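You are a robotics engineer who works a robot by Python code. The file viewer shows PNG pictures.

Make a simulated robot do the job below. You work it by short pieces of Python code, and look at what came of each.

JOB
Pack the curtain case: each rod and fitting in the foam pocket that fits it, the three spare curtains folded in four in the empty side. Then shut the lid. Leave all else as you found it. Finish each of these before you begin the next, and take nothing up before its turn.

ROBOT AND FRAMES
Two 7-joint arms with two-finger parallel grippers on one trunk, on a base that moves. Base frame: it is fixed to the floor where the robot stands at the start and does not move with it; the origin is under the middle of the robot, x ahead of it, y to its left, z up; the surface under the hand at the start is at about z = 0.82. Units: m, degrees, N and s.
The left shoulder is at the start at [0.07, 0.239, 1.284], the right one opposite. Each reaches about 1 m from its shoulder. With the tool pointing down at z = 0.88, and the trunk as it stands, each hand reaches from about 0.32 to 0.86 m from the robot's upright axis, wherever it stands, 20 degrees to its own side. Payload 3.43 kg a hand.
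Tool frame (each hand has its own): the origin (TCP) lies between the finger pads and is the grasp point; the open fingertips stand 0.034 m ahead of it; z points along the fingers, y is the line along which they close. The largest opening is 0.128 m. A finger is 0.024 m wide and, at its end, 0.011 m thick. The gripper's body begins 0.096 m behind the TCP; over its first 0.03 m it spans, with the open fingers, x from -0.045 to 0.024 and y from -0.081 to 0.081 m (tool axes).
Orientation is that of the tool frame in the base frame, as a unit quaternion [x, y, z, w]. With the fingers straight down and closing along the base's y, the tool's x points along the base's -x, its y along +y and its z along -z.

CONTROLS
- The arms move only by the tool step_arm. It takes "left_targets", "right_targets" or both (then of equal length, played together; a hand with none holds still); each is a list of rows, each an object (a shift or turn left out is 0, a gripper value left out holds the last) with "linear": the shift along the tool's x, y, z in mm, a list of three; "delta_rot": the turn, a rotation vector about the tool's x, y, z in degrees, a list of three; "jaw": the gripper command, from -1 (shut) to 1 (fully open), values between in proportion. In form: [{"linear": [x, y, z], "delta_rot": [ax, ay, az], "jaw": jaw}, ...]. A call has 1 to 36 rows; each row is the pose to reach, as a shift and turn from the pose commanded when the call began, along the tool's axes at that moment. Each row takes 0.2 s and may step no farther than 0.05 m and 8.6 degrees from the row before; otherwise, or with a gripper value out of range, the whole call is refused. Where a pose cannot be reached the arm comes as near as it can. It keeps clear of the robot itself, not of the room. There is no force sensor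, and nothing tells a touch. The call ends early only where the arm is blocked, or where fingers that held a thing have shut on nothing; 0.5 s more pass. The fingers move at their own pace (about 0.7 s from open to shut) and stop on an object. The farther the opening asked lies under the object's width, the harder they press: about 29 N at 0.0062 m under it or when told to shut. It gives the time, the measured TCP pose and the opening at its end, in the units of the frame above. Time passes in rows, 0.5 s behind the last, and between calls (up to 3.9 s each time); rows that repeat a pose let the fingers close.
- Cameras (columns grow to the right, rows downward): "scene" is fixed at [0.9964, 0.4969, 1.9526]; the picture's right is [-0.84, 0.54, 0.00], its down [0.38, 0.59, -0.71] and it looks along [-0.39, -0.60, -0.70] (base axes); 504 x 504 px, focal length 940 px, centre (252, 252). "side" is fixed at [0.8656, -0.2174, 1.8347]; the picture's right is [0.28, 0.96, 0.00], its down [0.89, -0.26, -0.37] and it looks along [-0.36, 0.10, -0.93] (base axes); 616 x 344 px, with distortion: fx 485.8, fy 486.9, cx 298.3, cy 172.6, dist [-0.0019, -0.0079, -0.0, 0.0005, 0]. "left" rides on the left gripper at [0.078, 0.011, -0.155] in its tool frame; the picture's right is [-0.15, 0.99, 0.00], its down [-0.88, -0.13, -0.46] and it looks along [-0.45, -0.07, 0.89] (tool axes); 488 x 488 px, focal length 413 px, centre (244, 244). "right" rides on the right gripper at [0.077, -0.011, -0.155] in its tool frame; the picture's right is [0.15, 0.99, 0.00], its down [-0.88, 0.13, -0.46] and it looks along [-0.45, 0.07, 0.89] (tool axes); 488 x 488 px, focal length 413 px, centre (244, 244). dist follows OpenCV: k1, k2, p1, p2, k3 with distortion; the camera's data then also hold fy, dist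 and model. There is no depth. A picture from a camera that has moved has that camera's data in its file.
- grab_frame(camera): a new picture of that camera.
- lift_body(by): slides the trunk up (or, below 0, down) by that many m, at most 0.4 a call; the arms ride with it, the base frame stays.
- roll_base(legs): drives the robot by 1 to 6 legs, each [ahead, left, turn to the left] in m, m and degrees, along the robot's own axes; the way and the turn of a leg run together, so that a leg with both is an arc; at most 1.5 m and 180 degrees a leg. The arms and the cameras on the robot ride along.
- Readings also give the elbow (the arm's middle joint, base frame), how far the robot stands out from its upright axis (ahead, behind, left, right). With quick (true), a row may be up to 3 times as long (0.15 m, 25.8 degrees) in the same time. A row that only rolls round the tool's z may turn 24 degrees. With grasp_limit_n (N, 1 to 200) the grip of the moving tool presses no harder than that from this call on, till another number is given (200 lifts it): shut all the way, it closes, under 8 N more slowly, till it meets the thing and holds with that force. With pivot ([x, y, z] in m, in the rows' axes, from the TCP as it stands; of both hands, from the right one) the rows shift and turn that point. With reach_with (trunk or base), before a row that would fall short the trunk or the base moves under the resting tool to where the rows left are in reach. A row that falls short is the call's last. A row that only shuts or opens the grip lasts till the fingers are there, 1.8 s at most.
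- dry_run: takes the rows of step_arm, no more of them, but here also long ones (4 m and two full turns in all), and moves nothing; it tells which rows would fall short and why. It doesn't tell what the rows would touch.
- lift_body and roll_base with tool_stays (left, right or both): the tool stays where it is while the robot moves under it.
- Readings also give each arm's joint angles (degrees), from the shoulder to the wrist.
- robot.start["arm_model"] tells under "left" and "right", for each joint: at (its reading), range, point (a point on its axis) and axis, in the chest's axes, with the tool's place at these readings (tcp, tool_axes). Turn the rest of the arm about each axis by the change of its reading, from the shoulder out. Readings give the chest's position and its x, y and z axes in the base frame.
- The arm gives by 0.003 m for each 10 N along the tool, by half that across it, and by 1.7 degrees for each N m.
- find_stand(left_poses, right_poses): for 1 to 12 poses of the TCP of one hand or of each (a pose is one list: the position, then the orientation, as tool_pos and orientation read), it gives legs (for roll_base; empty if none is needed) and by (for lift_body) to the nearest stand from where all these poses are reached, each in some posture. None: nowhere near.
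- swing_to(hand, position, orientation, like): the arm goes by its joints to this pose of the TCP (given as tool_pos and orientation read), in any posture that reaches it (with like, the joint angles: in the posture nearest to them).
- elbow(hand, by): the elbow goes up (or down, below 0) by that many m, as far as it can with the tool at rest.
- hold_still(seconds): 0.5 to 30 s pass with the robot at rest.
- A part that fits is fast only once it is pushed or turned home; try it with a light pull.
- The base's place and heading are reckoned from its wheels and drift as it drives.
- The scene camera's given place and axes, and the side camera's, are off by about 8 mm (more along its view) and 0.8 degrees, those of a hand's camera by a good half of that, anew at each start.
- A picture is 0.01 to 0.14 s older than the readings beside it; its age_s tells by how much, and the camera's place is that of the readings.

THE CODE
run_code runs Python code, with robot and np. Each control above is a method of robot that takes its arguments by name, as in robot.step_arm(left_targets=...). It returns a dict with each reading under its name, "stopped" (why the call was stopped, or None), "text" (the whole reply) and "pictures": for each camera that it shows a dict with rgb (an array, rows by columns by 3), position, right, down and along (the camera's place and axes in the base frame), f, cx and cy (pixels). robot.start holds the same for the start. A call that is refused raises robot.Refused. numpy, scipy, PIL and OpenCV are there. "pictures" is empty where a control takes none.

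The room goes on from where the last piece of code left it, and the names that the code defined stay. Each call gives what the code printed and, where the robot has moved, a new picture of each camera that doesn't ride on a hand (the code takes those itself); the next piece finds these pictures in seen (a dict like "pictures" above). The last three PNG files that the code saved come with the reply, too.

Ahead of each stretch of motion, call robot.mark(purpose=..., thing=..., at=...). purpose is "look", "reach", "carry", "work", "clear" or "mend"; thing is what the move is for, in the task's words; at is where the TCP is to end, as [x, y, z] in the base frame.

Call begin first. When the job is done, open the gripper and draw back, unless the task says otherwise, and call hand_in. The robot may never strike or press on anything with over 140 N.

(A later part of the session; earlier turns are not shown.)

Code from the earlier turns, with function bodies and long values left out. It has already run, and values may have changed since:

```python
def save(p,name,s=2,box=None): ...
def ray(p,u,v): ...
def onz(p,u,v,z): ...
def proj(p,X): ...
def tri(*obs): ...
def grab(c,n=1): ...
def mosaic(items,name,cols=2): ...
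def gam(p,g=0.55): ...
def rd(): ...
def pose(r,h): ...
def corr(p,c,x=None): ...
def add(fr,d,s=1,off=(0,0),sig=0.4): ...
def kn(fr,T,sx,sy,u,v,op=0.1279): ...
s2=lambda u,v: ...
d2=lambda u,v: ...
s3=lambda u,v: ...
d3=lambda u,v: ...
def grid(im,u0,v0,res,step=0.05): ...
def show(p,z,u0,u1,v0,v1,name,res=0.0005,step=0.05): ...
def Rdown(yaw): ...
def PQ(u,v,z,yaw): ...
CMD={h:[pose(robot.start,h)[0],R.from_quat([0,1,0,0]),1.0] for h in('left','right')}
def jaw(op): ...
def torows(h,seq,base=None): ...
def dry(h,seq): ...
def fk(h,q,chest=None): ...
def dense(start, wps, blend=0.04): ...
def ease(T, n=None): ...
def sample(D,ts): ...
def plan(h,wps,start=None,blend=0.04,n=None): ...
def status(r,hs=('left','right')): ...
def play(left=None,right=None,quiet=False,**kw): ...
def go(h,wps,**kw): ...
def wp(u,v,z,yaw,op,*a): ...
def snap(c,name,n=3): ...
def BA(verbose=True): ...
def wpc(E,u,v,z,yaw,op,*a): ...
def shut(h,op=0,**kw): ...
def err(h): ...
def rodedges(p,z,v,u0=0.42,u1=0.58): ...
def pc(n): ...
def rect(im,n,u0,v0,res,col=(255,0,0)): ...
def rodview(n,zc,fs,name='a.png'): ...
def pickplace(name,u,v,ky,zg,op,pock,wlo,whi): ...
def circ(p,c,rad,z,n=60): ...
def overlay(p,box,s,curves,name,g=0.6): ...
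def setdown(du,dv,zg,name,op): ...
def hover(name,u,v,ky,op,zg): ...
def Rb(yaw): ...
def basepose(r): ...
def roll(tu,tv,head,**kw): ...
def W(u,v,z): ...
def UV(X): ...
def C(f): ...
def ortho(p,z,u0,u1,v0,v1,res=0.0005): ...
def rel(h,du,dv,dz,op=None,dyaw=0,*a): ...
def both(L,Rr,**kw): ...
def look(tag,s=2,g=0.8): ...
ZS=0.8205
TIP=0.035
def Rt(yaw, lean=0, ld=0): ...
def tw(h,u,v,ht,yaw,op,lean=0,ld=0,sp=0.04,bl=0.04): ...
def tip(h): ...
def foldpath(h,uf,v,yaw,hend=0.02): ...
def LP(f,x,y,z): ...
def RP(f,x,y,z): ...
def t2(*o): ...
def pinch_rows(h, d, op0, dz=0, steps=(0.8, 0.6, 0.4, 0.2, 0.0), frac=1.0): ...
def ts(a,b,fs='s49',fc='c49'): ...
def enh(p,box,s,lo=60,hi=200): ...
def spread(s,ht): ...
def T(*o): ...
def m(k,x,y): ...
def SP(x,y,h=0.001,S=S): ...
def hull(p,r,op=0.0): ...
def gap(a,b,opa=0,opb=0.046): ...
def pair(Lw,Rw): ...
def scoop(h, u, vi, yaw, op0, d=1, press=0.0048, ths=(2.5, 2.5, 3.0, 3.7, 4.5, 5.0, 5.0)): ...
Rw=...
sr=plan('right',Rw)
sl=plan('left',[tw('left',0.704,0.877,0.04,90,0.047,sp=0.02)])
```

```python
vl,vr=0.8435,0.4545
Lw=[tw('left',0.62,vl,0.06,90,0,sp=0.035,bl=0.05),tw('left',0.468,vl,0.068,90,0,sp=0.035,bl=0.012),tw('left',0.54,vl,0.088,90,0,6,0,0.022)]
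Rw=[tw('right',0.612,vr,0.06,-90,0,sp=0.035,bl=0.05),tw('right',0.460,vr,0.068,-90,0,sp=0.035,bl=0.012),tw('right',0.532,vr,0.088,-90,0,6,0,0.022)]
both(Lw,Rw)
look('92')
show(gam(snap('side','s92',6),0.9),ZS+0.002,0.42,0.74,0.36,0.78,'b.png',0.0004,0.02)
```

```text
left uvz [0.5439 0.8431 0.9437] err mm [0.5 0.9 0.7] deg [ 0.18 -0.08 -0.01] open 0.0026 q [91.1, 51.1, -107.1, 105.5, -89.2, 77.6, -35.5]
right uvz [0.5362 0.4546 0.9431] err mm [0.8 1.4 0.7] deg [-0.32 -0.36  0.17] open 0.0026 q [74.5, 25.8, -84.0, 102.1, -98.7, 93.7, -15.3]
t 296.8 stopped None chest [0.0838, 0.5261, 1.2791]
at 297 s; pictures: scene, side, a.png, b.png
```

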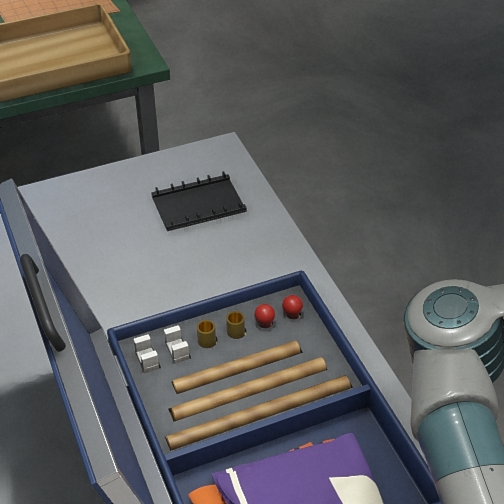

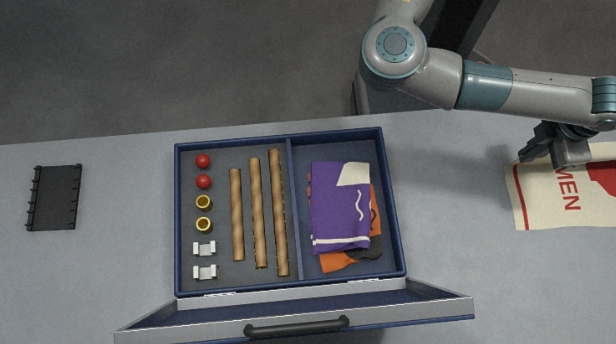

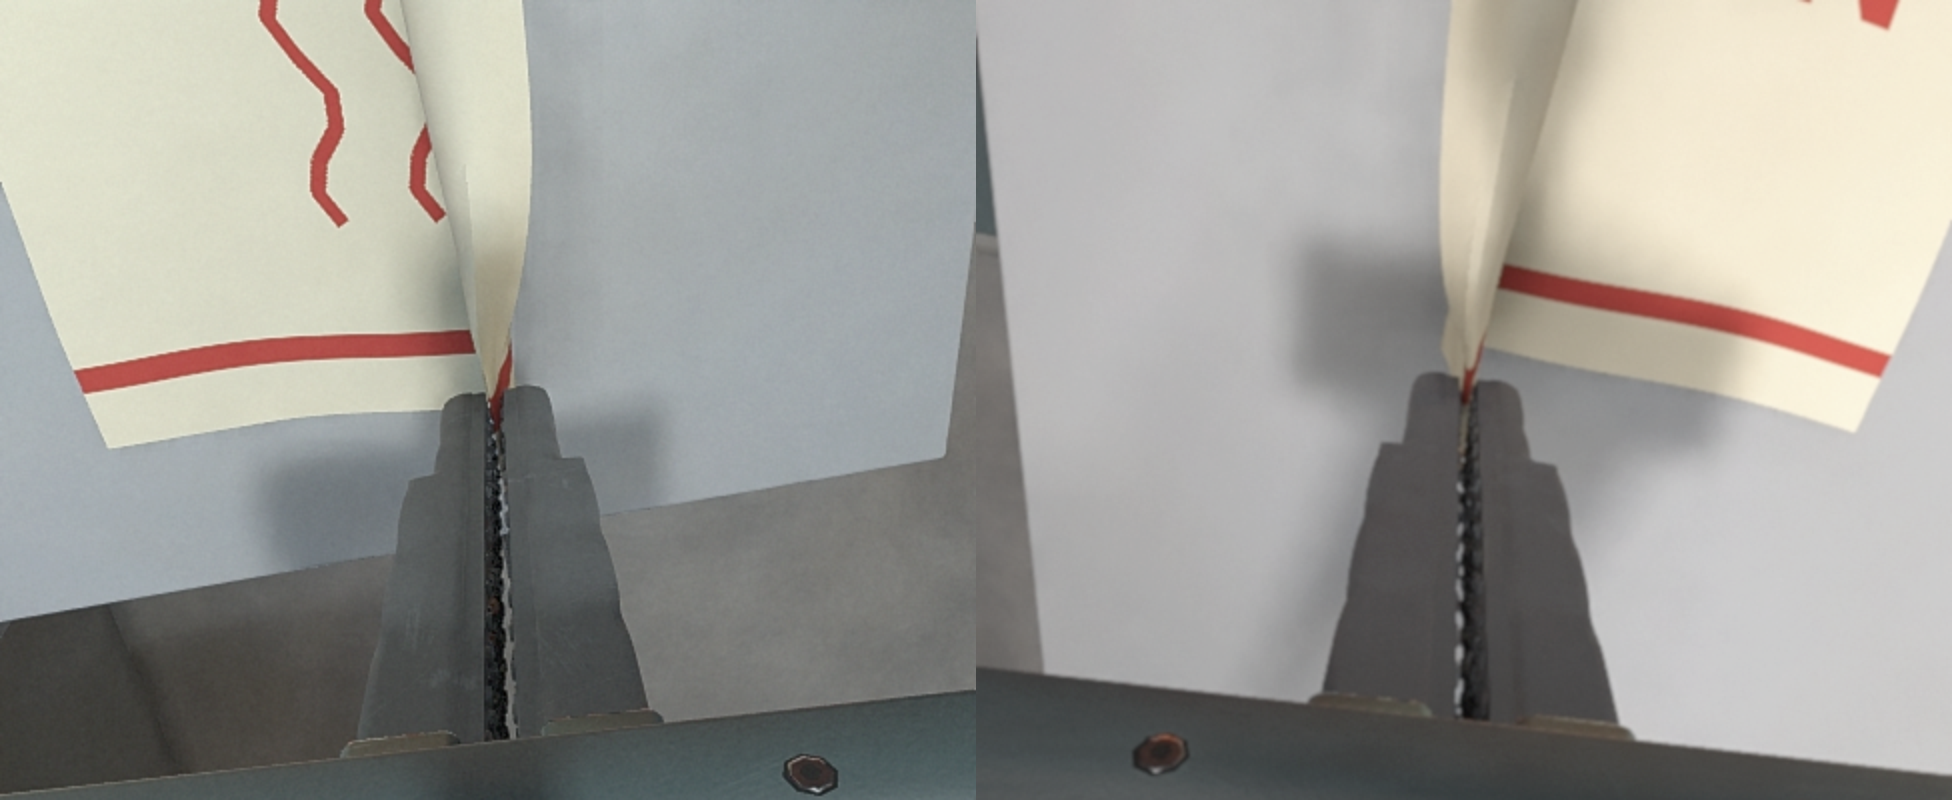

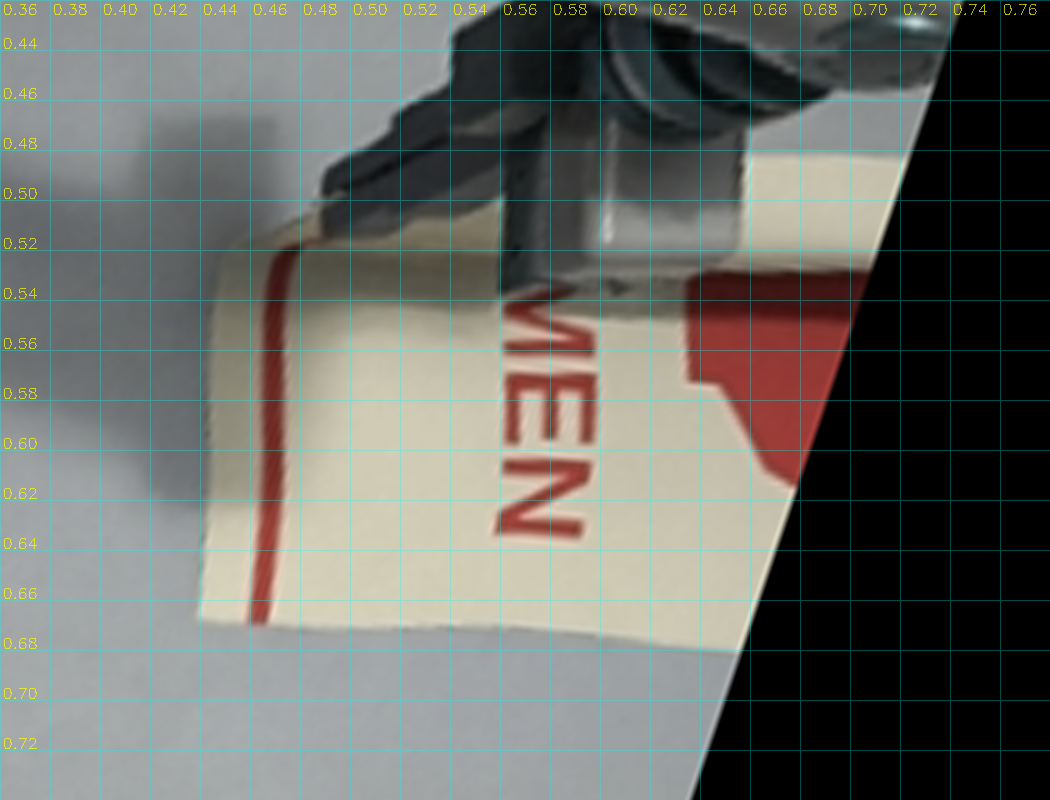

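```python
cl=LP('l92',108,447,ZS+0.001);cr=RP('r92',1856,431,ZS+0.001);print(cl,cr)
Lw=[tw('left',cl[0]-0.076,cl[1]-0.017,0.062,90,0,17,0,0.02),tw('left',cl[0]-0.034,cl[1]-0.017,0.02,90,0,25,0,0.015)]
Rw=[tw('right',cr[0]-0.076,cr[1]+0.016,0.062,-90,0,17,0,0.02),tw('right',cr[0]-0.034,cr[1]+0.016,0.02,-90,0,25,0,0.015)]
sl,sr=pair(Lw,Rw)
print(robot.dry_run(left_targets=torows('left',sl),right_targets=torows('right',sr))['text'])
```

```text
[0.673  0.8611 0.8215] [0.6668 0.4399 0.8215]
every row is in reach
at 297 s; pictures: scene, side
```

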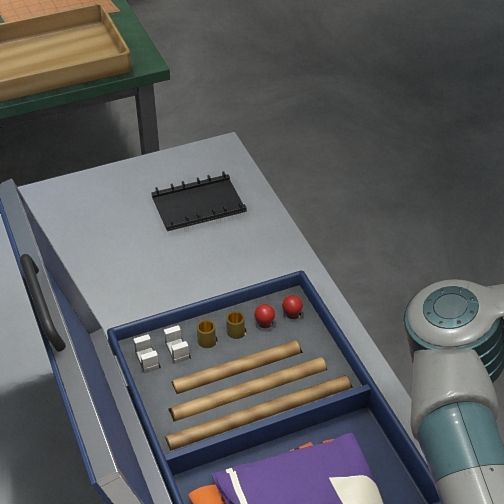

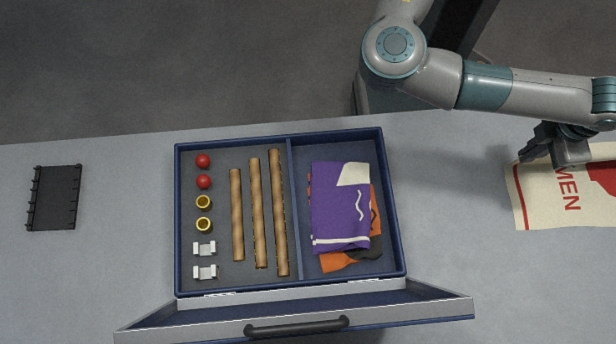

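```python
ul,ur=cl[0]-0.031,cr[0]-0.031;vl,vr=cl[1]-0.017,cr[1]+0.016
robot.mark(purpose='work',thing='cream curtain',at=list(map(float,W(ur,vr,ZS+0.02+TIP))))
Lw=[tw('left',ul-0.043,vl,0.062,90,0,17,0,0.02),tw('left',ul,vl,0.02,90,0,25,0,0.015)]
Rw=[tw('right',ur-0.043,vr,0.062,-90,0,17,0,0.02),tw('right',ur,vr,0.02,-90,0,25,0,0.015)]
sl,sr=pair(Lw,Rw)
def relrows(h,u,v,y): return [tw(h,u,v,0.02,y,0,25,0)[:3],tw(h,u,v,0.02,y,0.022,25,0)[:3],tw(h,u,v,0.02,y,0.045,25,0)[:3],tw(h,u,v,0.019,y,0.045,20,0)[:3],tw(h,u+0.001,v,0.017,y,0.045,12,0)[:3],tw(h,u+0.003,v,0.015,y,0.045,6,0)[:3]]
play(left=sl+relrows('left',ul,vl,90),right=sr+relrows('right',ur,vr,-90))
look('93')
show(gam(snap('side','s93',6),0.9),ZS+0.002,0.42,0.74,0.36,0.78,'b.png',0.0004,0.02)
```

```text
left uvz [0.6491 0.8448 0.8702] err mm [0.9 1.9 0.2] deg [ 0.03  0.1  -0.09] open 0.0447 q [84.7, 38.9, -108.3, 77.8, -85.7, 72.4, -51.2]
right uvz [0.642  0.4563 0.8716] err mm [-0.2  1.9  2.2] deg [-0.16 -0.2  -0.09] open 0.0447 q [72.9, 17.7, -87.0, 74.1, -100.5, 86.6, -34.3]
t 301.6 stopped None chest [0.0845, 0.5259, 1.2777]
at 302 s; pictures: scene, side, a.png, b.png
```

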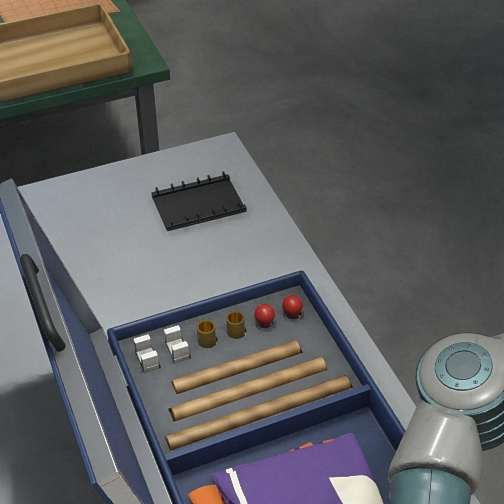

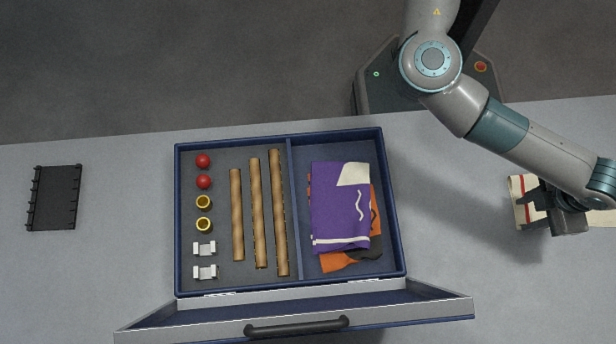

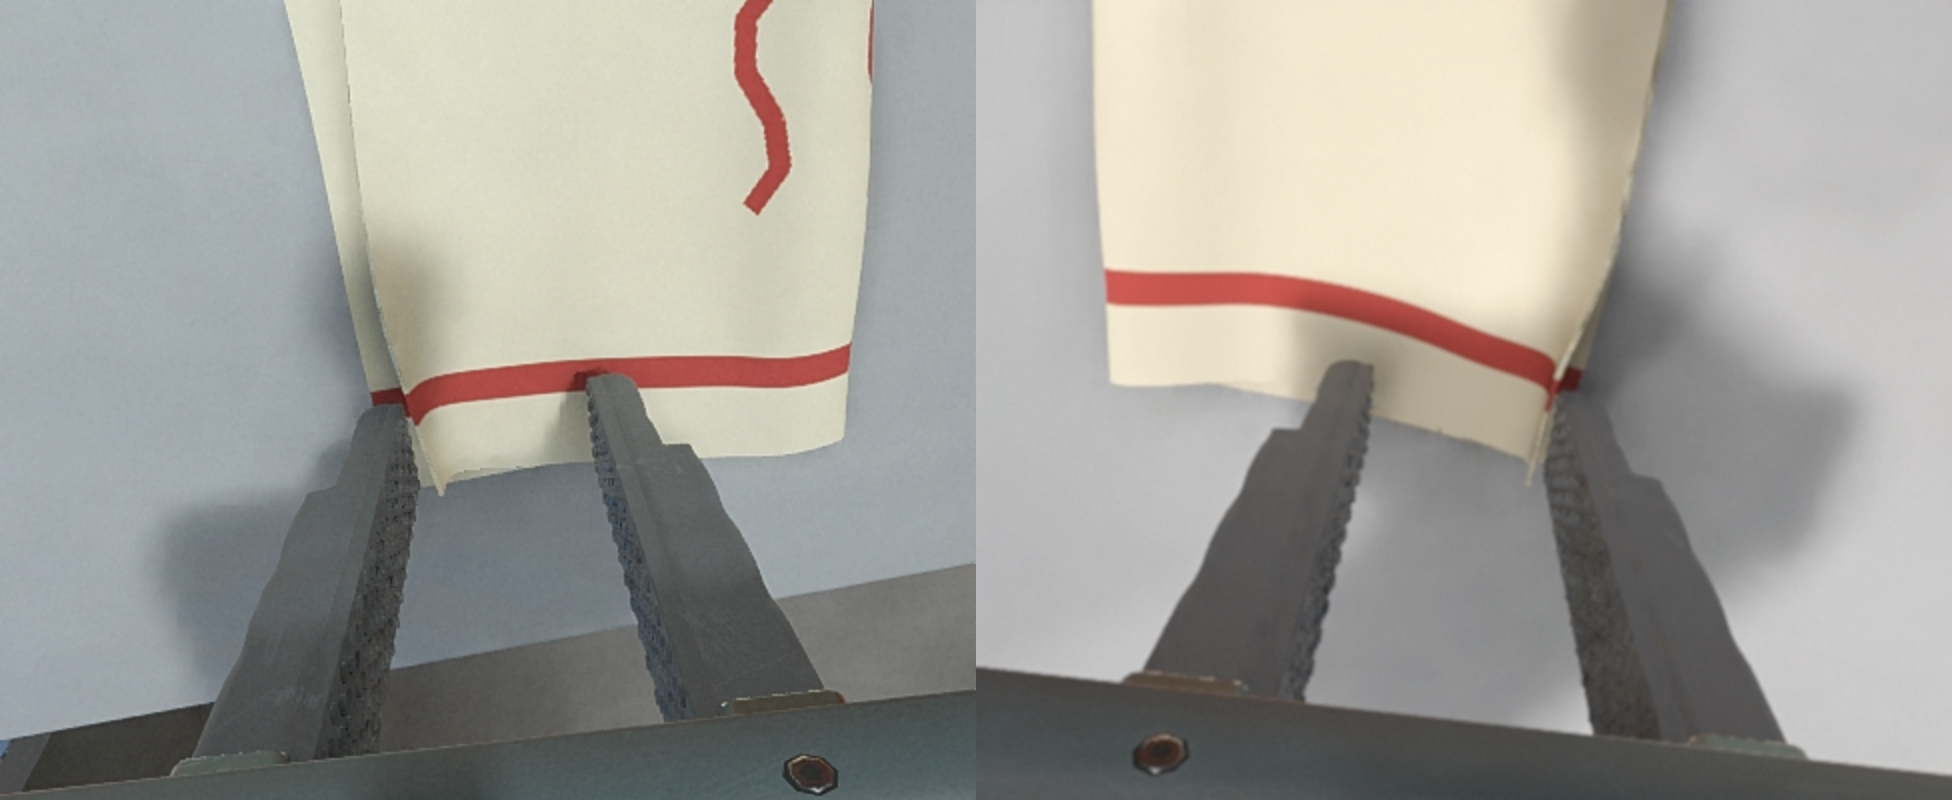

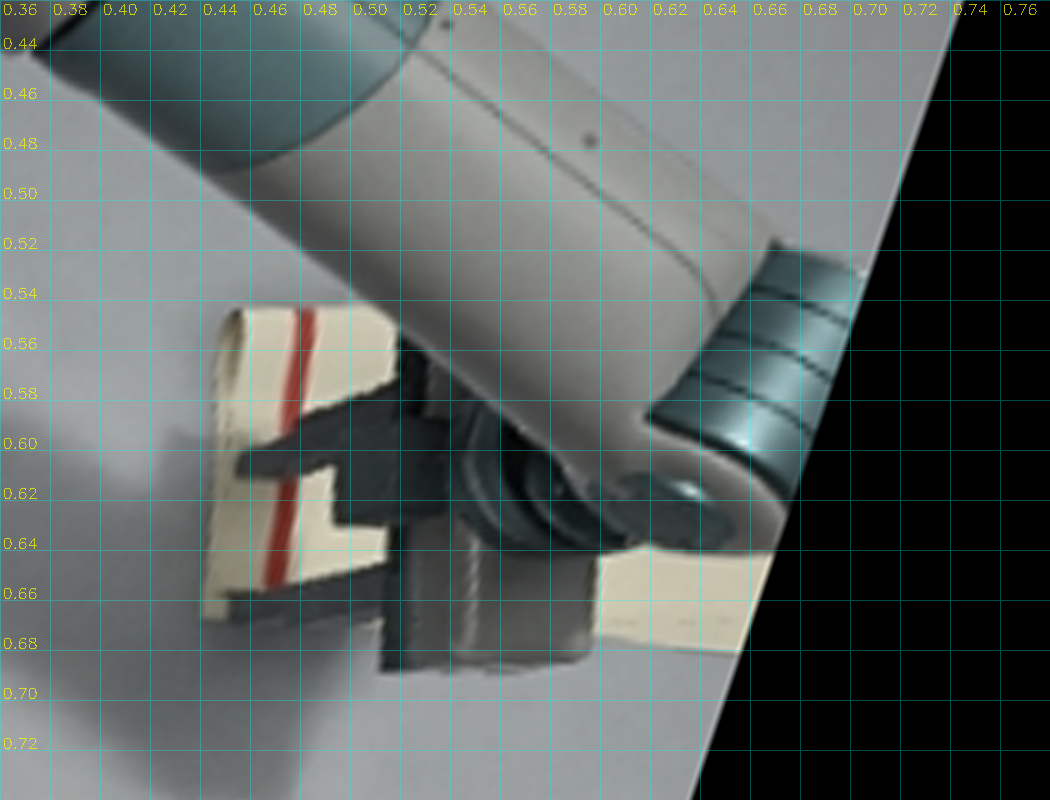

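```python
def stroke(h,u,v,y): return [tw(h,u+0.02,v,0.008,y,0.045,0,0,0.012,0.005),tw(h,u+0.04,v,0.004,y,0.045,0,0,0.01,0.004),tw(h,u+0.058,v,0.0035,y,0.045,0,0,0.01,0.004)]
Lw=stroke('left',ul,vl,90)+[tw('left',ul+0.062,vl,0.05,82,0.046,0,0,0.03,0.02),tw('left',0.612,0.846,0.05,0,0.047)]
Rw=stroke('right',ur,vr,-90)+[tw('right',ur+0.062,vr-0.005,0.05,-96,0.046,0,0,0.03,0.02),tw('right',0.66,0.33,0.12,-135,0.05,0,0,0.045,0.06),tw('right',0.59,0.17,0.13,-180,0.05,0,0,0.045)]
robot.mark(purpose='work',thing='cream curtain',at=list(map(float,W(0.612,0.846,ZS+0.05+TIP))))
play(left=plan('left',Lw),right=plan('right',Rw))
look('94')
show(gam(snap('side','s94',6),0.9),ZS+0.002,0.42,0.74,0.36,0.78,'b.png',0.0004,0.02)
show(gam(C('l94'),0.9),ZS+0.002,0.50,0.72,0.68,0.95,'c.png',0.0003,0.02)
```

```text
left uvz [0.612  0.845  0.9061] err mm [0.1 0.4 0.9] deg [ 0.34 -0.03 -0.01] open 0.0476 q [88.9, 46.2, -109.4, 94.6, -93.0, 70.0, -130.1]
right uvz [0.5905 0.1704 0.9866] err mm [0.8 1.7 2. ] deg [-0.23  0.02  0.1 ] open 0.0507 q [75.1, 54.1, -76.4, 98.3, -98.6, 92.6, 42.2]
t 306.6 stopped None chest [0.0834, 0.5248, 1.2783]
at 307 s; pictures: scene, side, a.png, b.png, c.png
```

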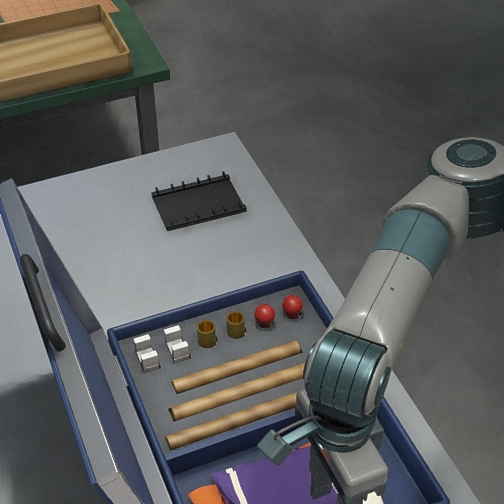

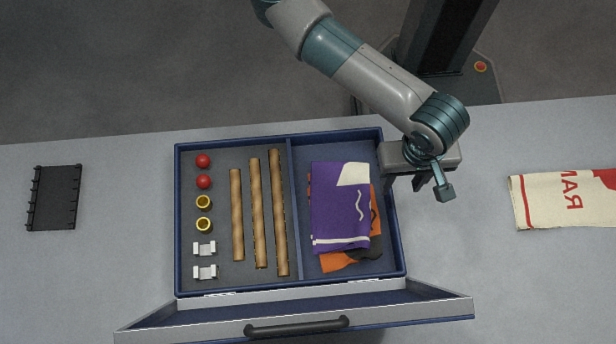

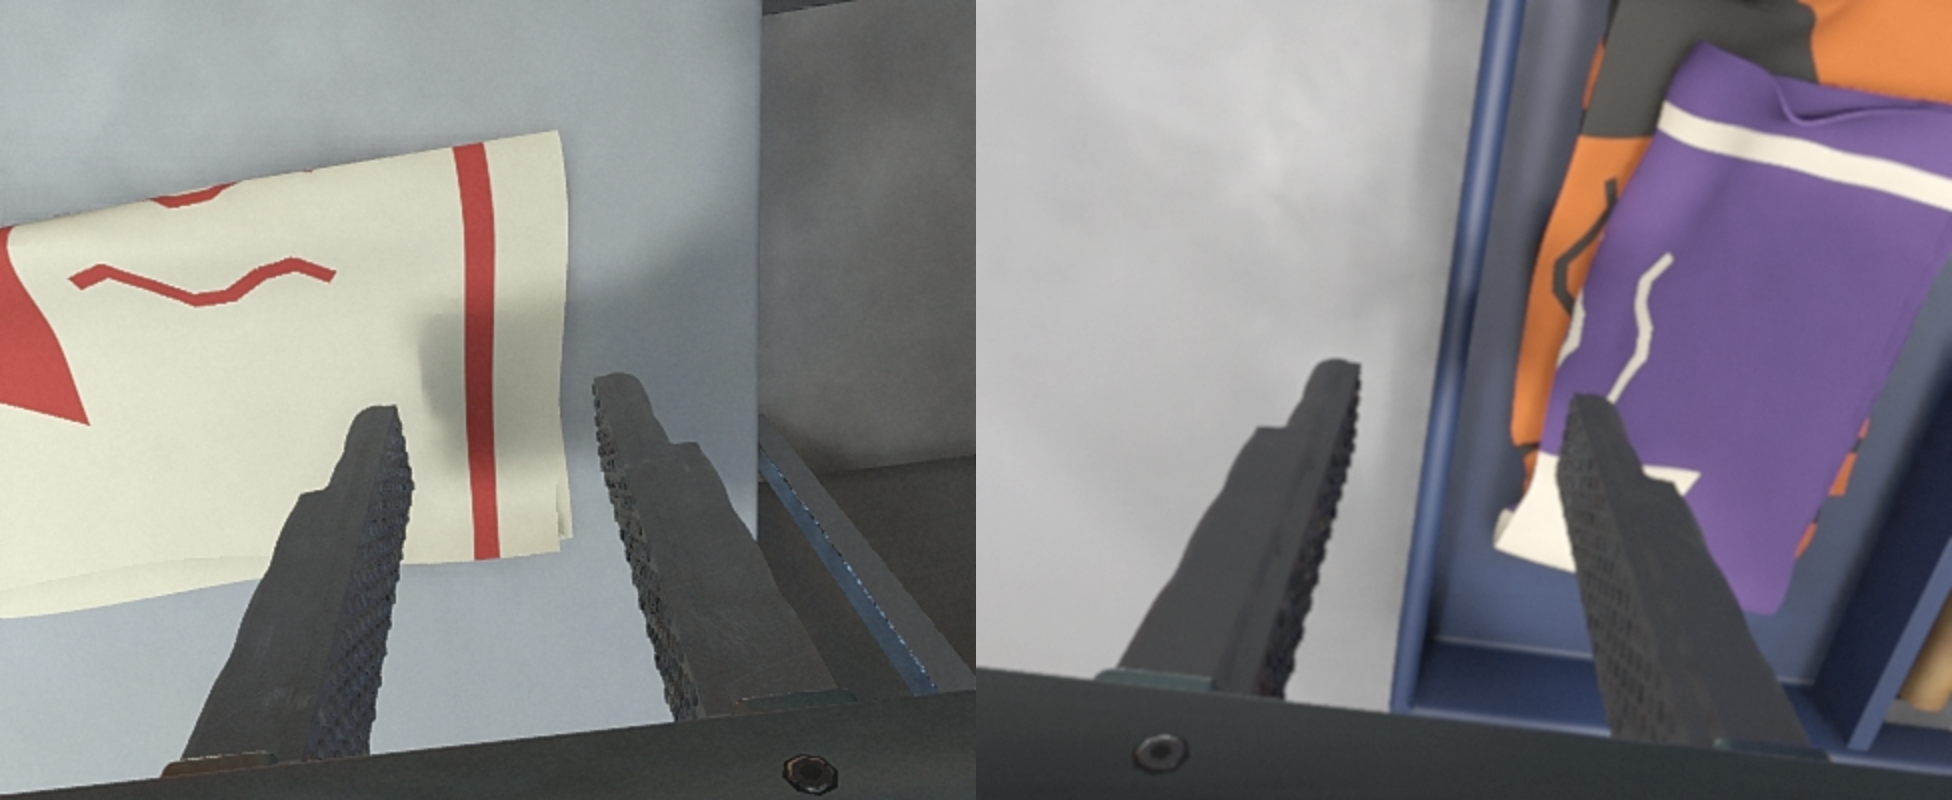

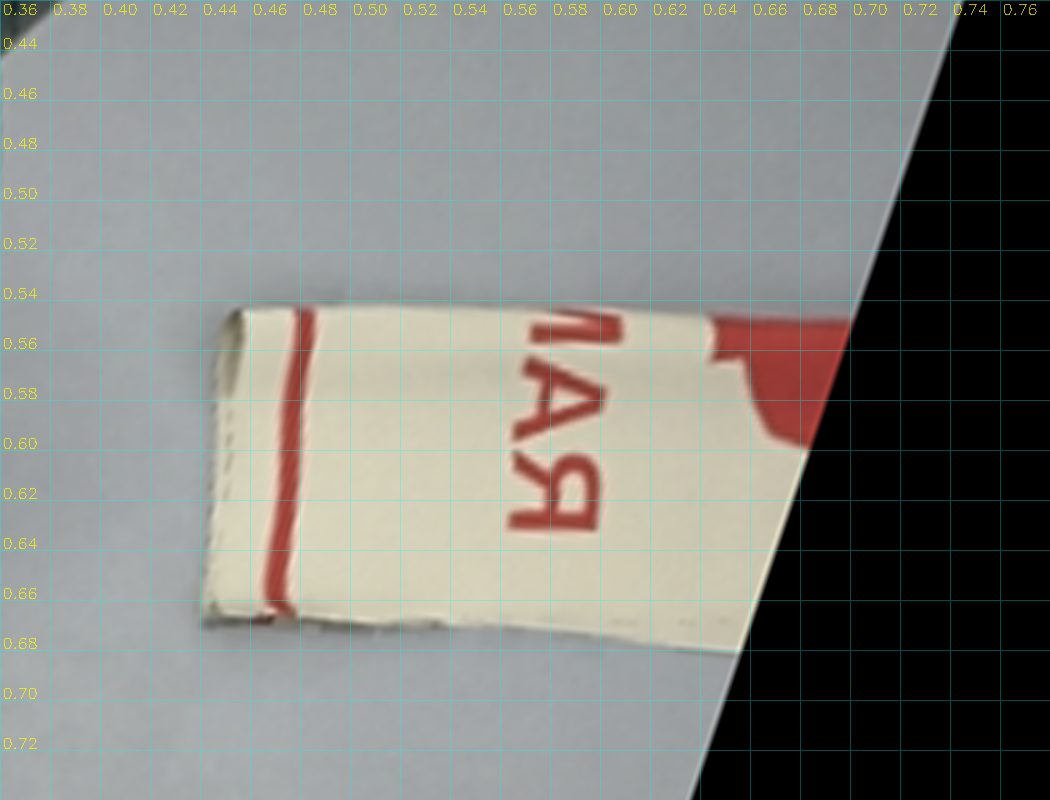

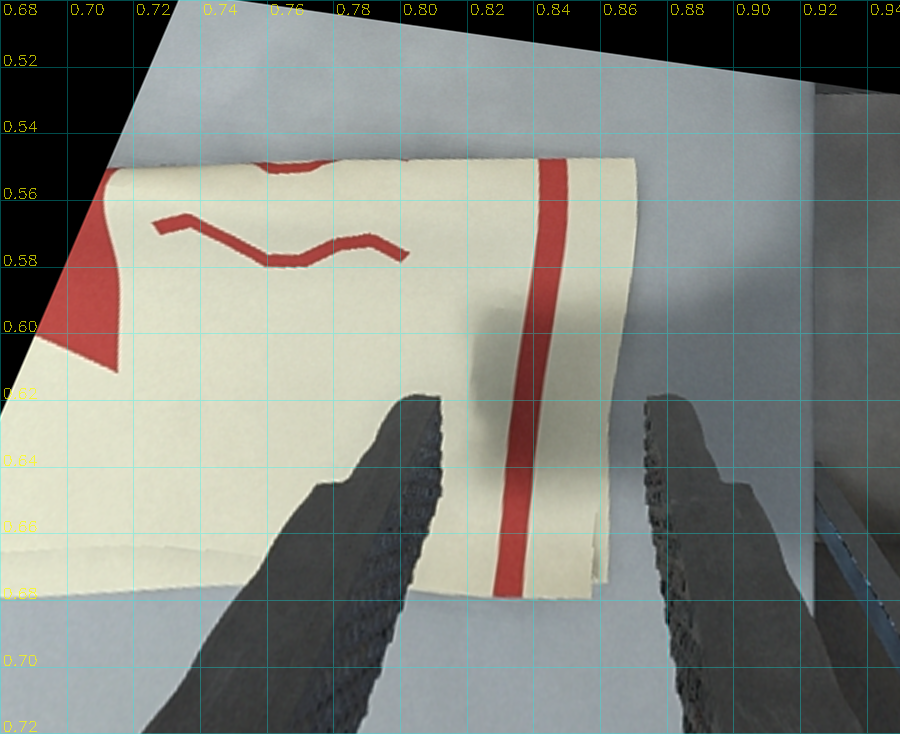

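```python
robot.mark(purpose='work',thing='cream curtain',at=list(map(float,W(0.608,0.479,ZS+0.024+TIP))))
go('left',[tw('left',0.612,0.849,0.02,-3,0.047,1,90,0.016,0.005),tw('left',0.612,0.849,-0.0025,-3,0.047,1,90,0.012)])
print(tip('left'))
play(left=pinch_rows('left',(-0.05,-0.998),0.0465))
go('left',[tw('left',0.611,0.812,0.045,-3,0,1,90,0.02)])
look('95')
print(dry('left',[tw('left',0.608,0.525,0.08,-3,0,17,-90)[:3],tw('left',0.608,0.479,0.024,-3,0,25,-90)[:3]]))
```

```text
left uvz [0.612  0.849  0.8557] err mm [0.1 0.7 3. ] deg [ 0.3 -0.1  0.1] open 0.0476 q [83.8, 45.4, -109.6, 91.0, -94.9, 65.4, -134.9]
t 308.0 stopped None chest [0.0826, 0.5248, 1.2785]
[0.612  0.8486 0.0002]
left uvz [0.6115 0.8296 0.8562] err mm [0.8 0.9 3.5] deg [ 0.27 -0.33  0.1 ] open 0.0029 q [83.7, 43.9, -109.3, 91.8, -95.6, 65.7, -132.3]
t 314.6 stopped None chest [0.0827, 0.5247, 1.2784]
left uvz [0.611  0.8128 0.8999] err mm [ 0.4  1.4 -0.3] deg [ 0.19 -0.09 -0.01] open 0.0026 q [88.4, 43.6, -109.3, 95.2, -92.9, 68.9, -130.0]
t 316.9 stopped None chest [0.0834, 0.5247, 1.2769]
every row is in reach
at 317 s; pictures: scene, side, a.png
```

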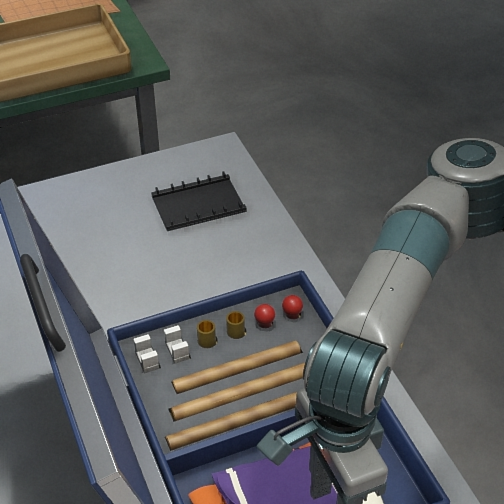

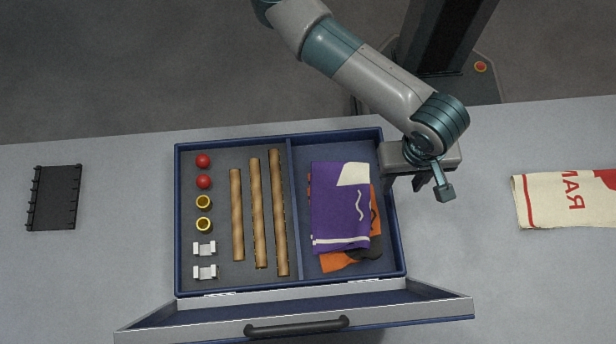

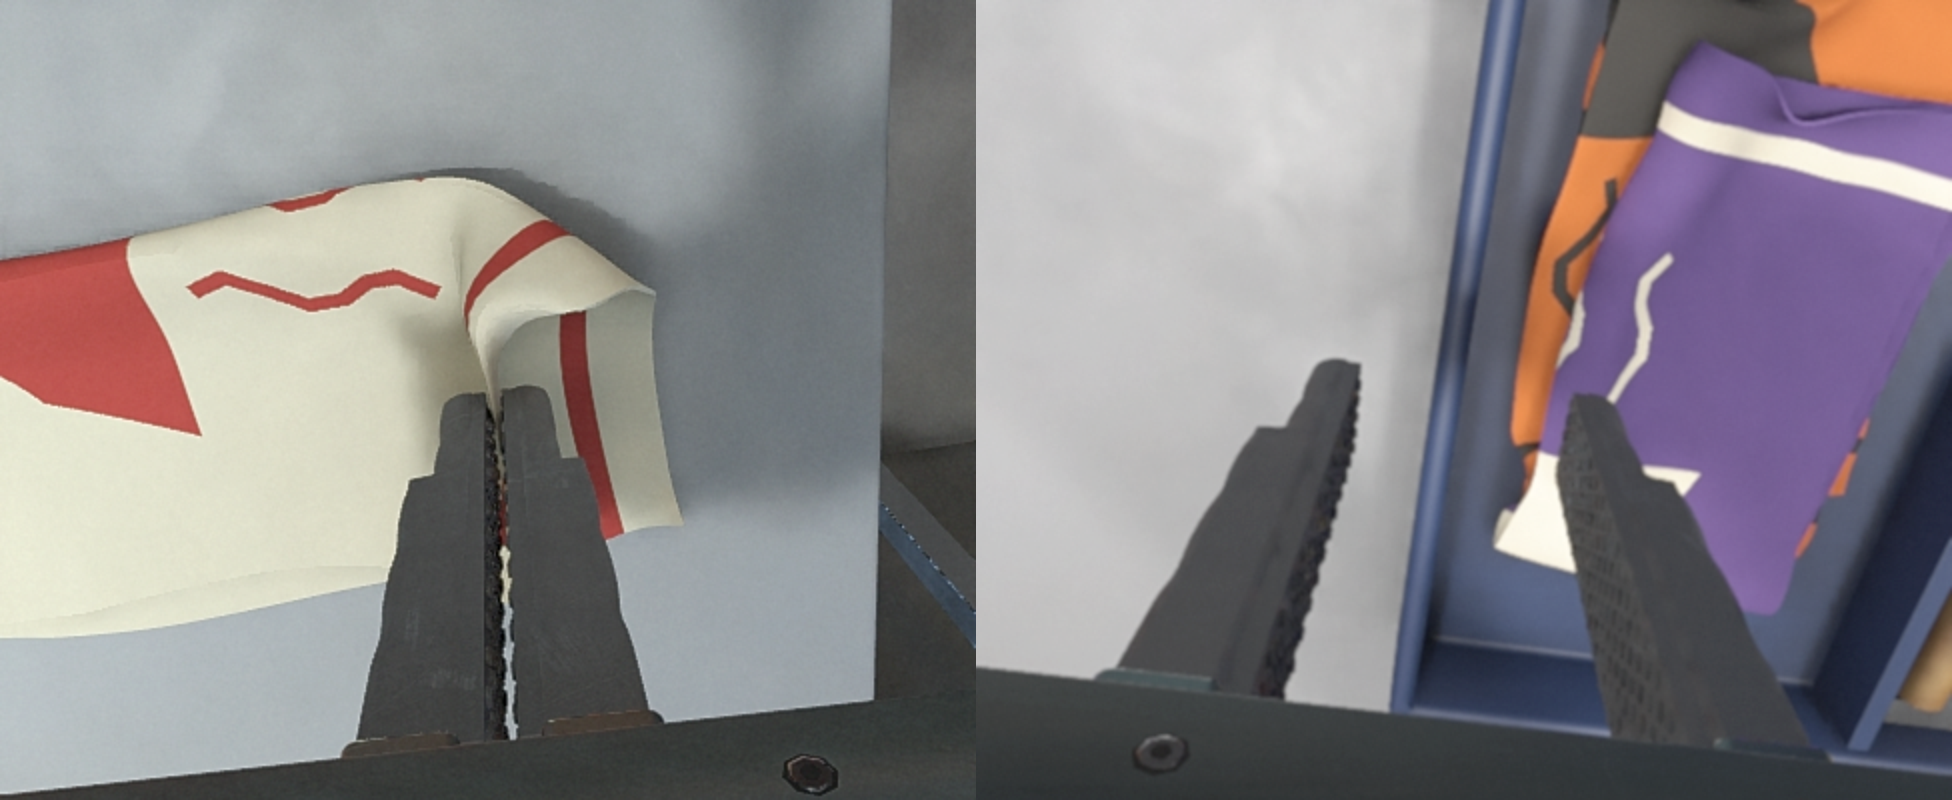

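```python
print(LP('l95',683,523,ZS+0.001),LP('l95',660,420,ZS+0.001),LP('l95',654,292,ZS+0.01))
robot.mark(purpose='mend',thing='cream curtain',at=list(map(float,W(0.612,0.852,ZS+0.012+TIP))))
sl=plan('left',[tw('left',0.612,0.832,0.012,-3,0,1,90,0.016)])
sl+=[tw('left',0.612,0.838,0.011,-3,0.018,1.5,90)[:3],tw('left',0.612,0.846,0.011,-3,0.036,2,90)[:3],tw('left',0.612,0.851,0.012,-3,0.052,2,90)[:3]]
play(left=sl)
look('96')
show(gam(C('l96'),1.1),ZS+0.002,0.50,0.72,0.68,0.95,'c.png',0.0003,0.02)
```

```text
[0.6729 0.8615 0.8215] [0.6349 0.8577 0.8215] [0.5925 0.8587 0.8305]
left uvz [0.6122 0.8521 0.8675] err mm [0.5 1.1 0.3] deg [ 0.16 -0.03  0.1 ] open 0.0517 q [85.0, 46.6, -109.3, 91.8, -93.3, 65.7, -136.0]
t 318.9 stopped None chest [0.0834, 0.5248, 1.2769]
at 319 s; pictures: scene, side, a.png, c.png
```

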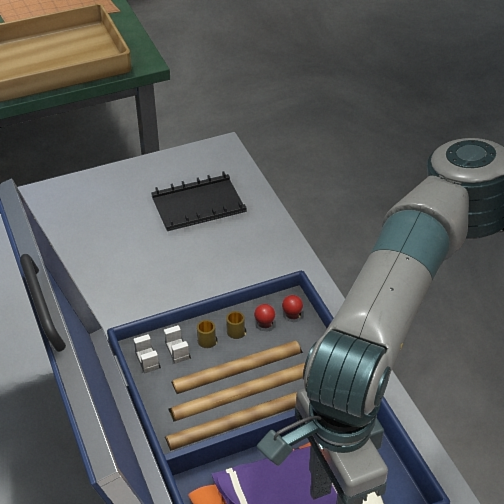

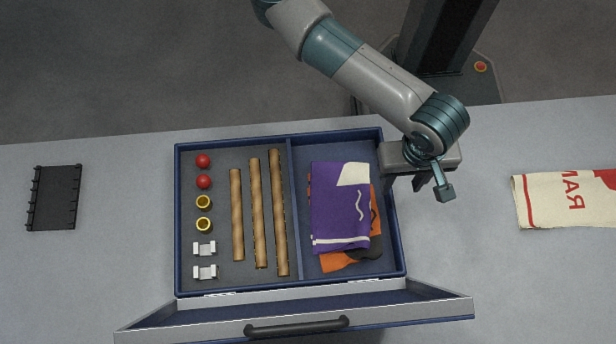

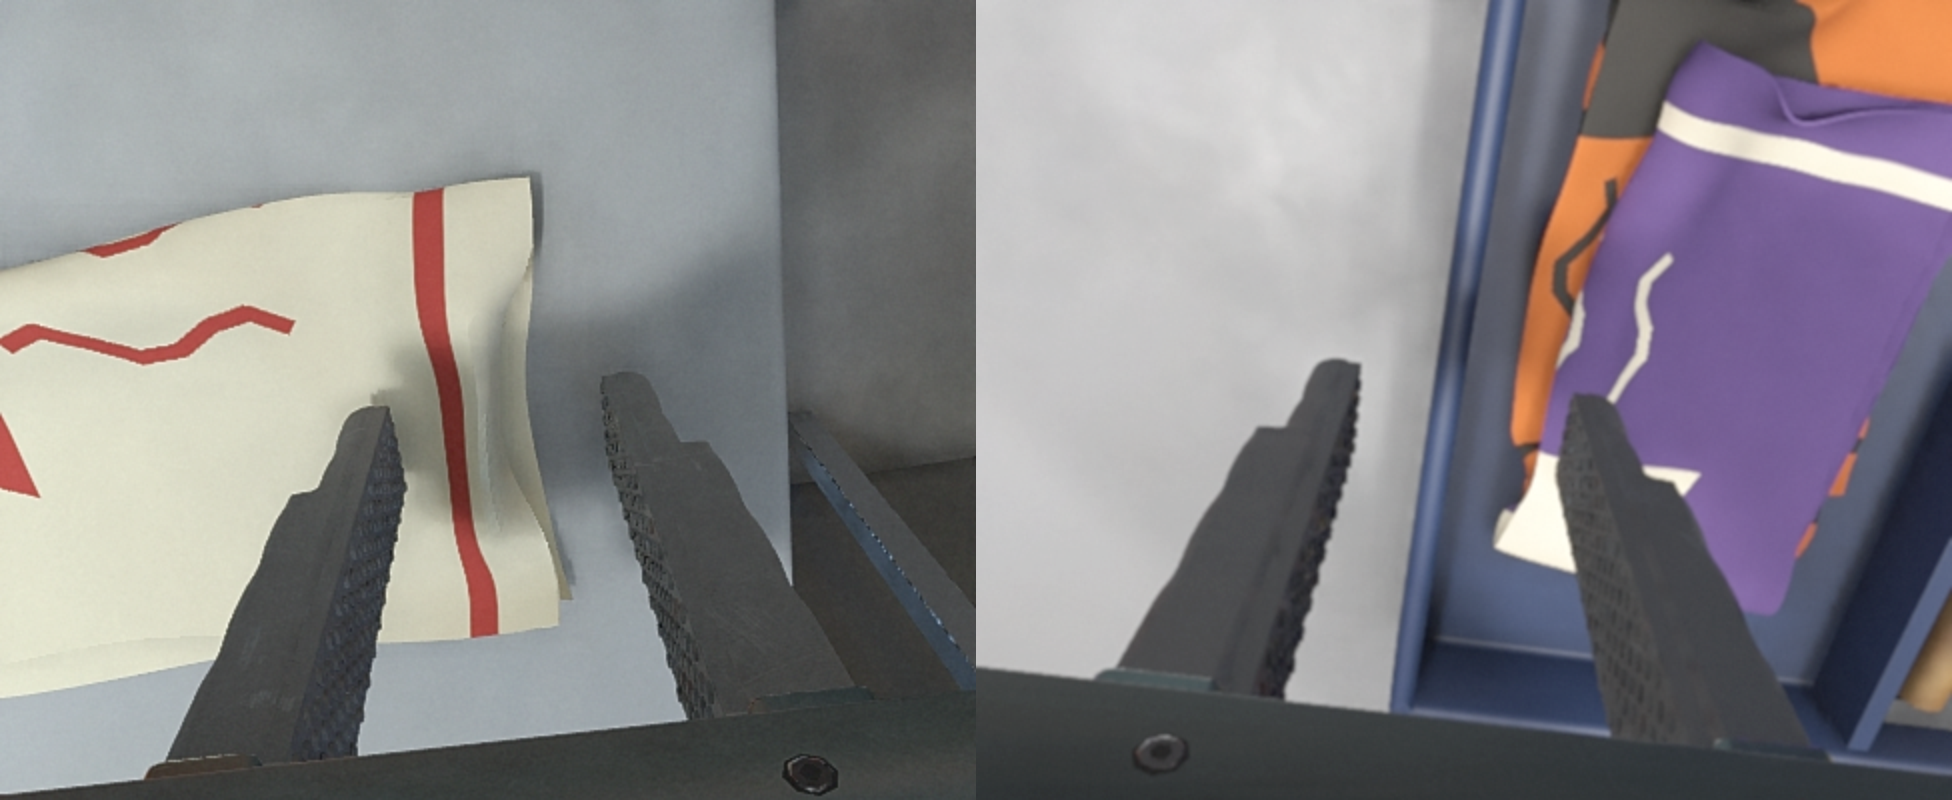

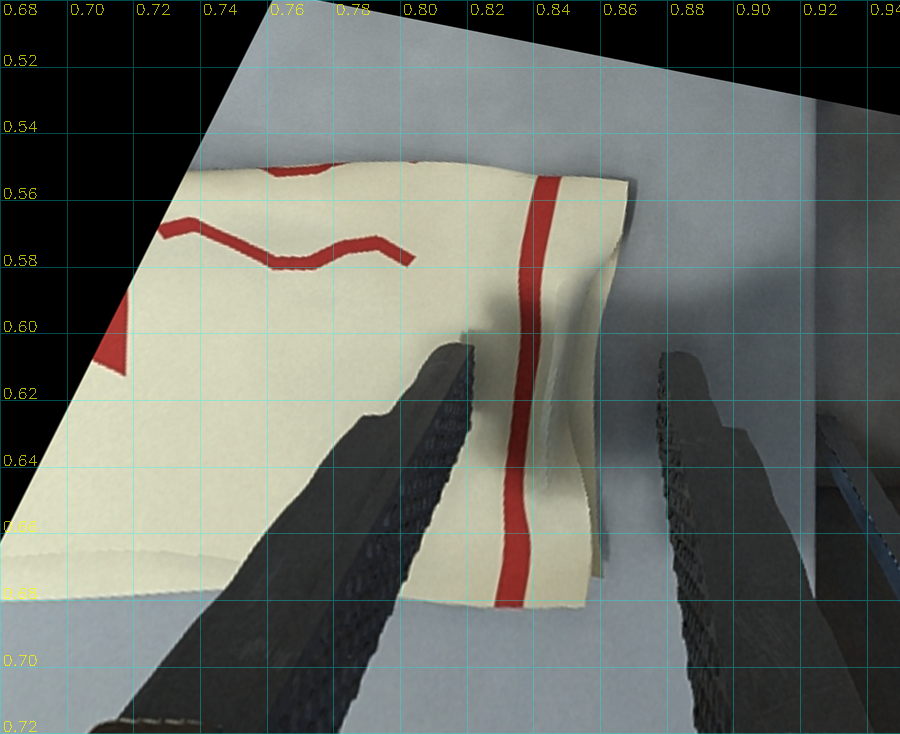

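```python
rows=scoop('left',0.612,0.8155,-2,0.0486,d=-1,press=0.004,ths=(2.0,2.0,2.5,3.2,4.0,4.0,4.0))
go('left',[tw('left',0.612,0.841,0.011,-2,0.05,2,90,0.012,0.003),rows[0]+(0.01,)])
print(tip('left'))
play(left=rows[1:]+[rows[-1]])
print(tip('left'))
look('97')
```

```text
left uvz [0.6123 0.8412 0.8552] err mm [0.6 1.5 3. ] deg [ 0.16 -0.05  0.14] open 0.0517 q [83.7, 45.1, -109.3, 91.0, -94.1, 64.9, -133.9]
t 320.1 stopped None chest [0.0824, 0.5247, 1.277]
[ 0.6123  0.8401 -0.0003]
left uvz [0.6132 0.8214 0.8556] err mm [1.5 1.1 3.8] deg [ 0.09  0.03 -0.33] open 0.0034 q [83.0, 44.2, -108.2, 91.0, -93.2, 64.1, -133.8]
t 322.7 stopped None chest [0.0823, 0.5246, 1.2769]
[0.6132 0.819  0.0002]
at 323 s; pictures: scene, side, a.png
```

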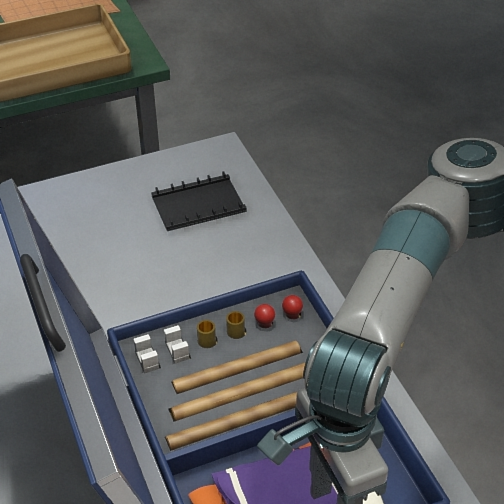

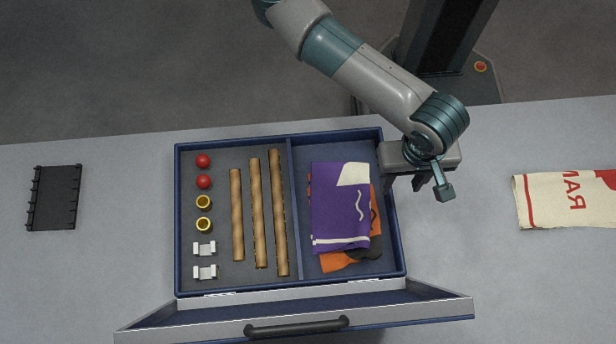

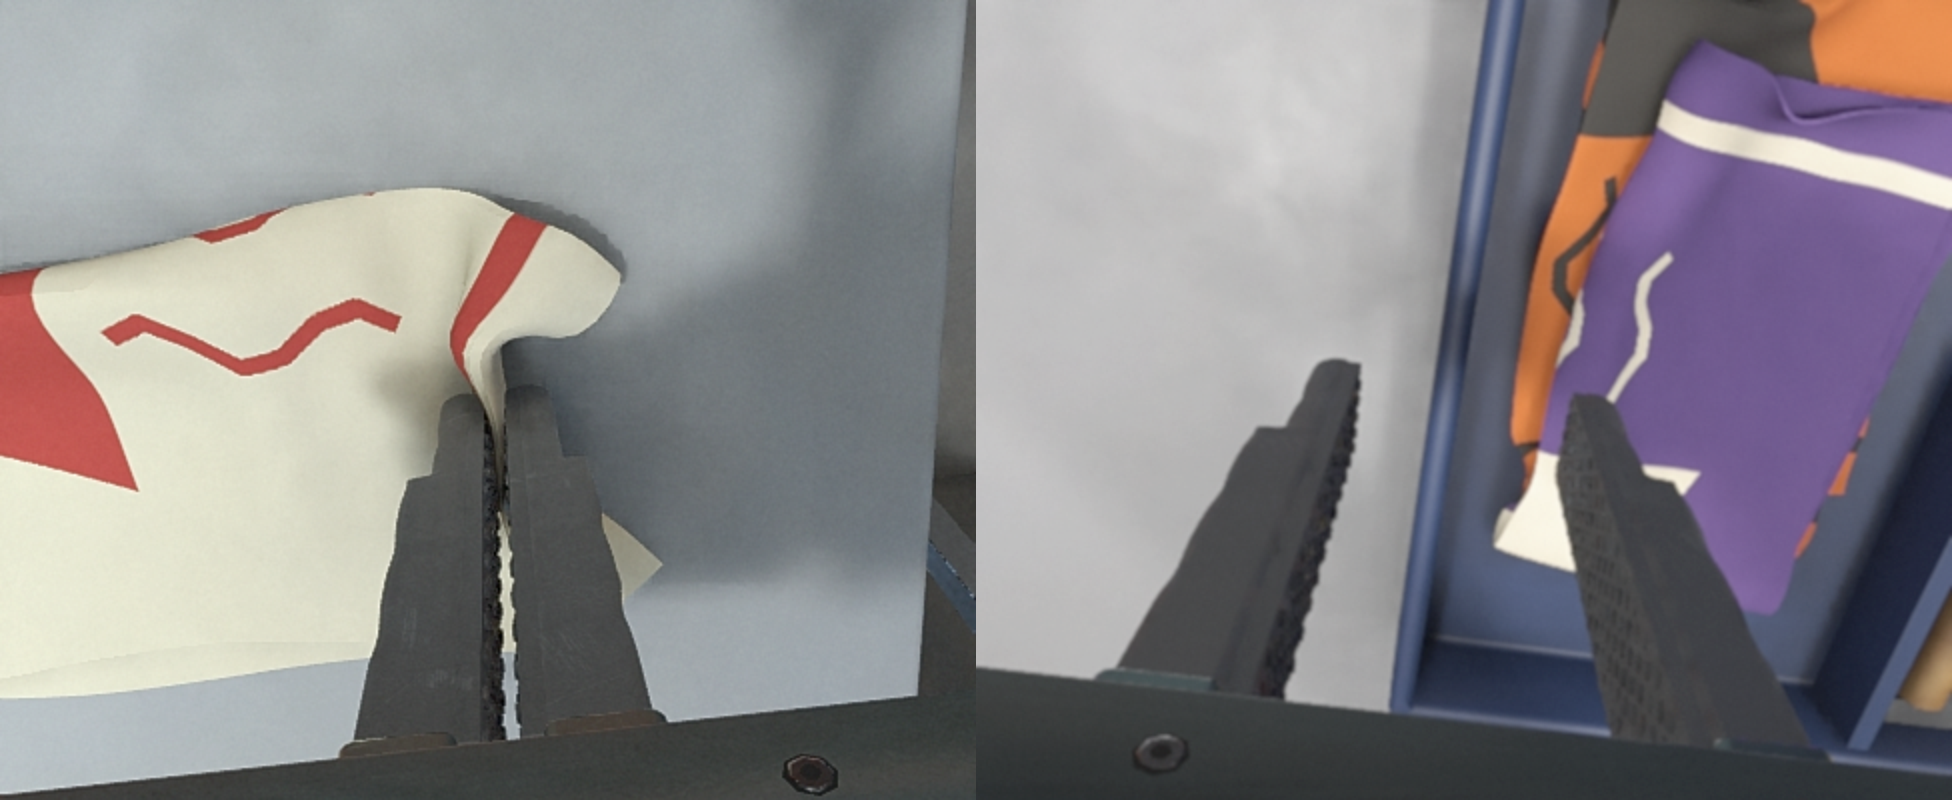

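```python
robot.mark(purpose='work',thing='cream curtain',at=list(map(float,W(0.608,0.49,ZS+0.024+TIP))))
Lw=[tw('left',0.612,0.803,0.045,-2,0,2,90,0.022),tw('left',0.611,0.748,0.105,-2,0,1,-90,0.03),tw('left',0.610,0.675,0.132,-2,0,5,-90,0.03),tw('left',0.609,0.60,0.12,-2,0,10,-90,0.03),tw('left',0.608,0.535,0.076,-2,0,17,-90,0.026)]
go('left',Lw)
look('98')
show(gam(C('l98'),1.1),ZS+0.002,0.50,0.72,0.40,0.70,'c.png',0.0003,0.02)
```

```text
left uvz [0.6078 0.5246 0.9284] err mm [ 0.   1.2 -1.3] deg [0.08 0.05 0.13] open 0.0034 q [89.6, 1.6, -109.8, 75.7, -90.1, 86.9, -106.7]
t 326.3 stopped None chest [0.0834, 0.523, 1.28]
at 326 s; pictures: scene, side, a.png, c.png
```

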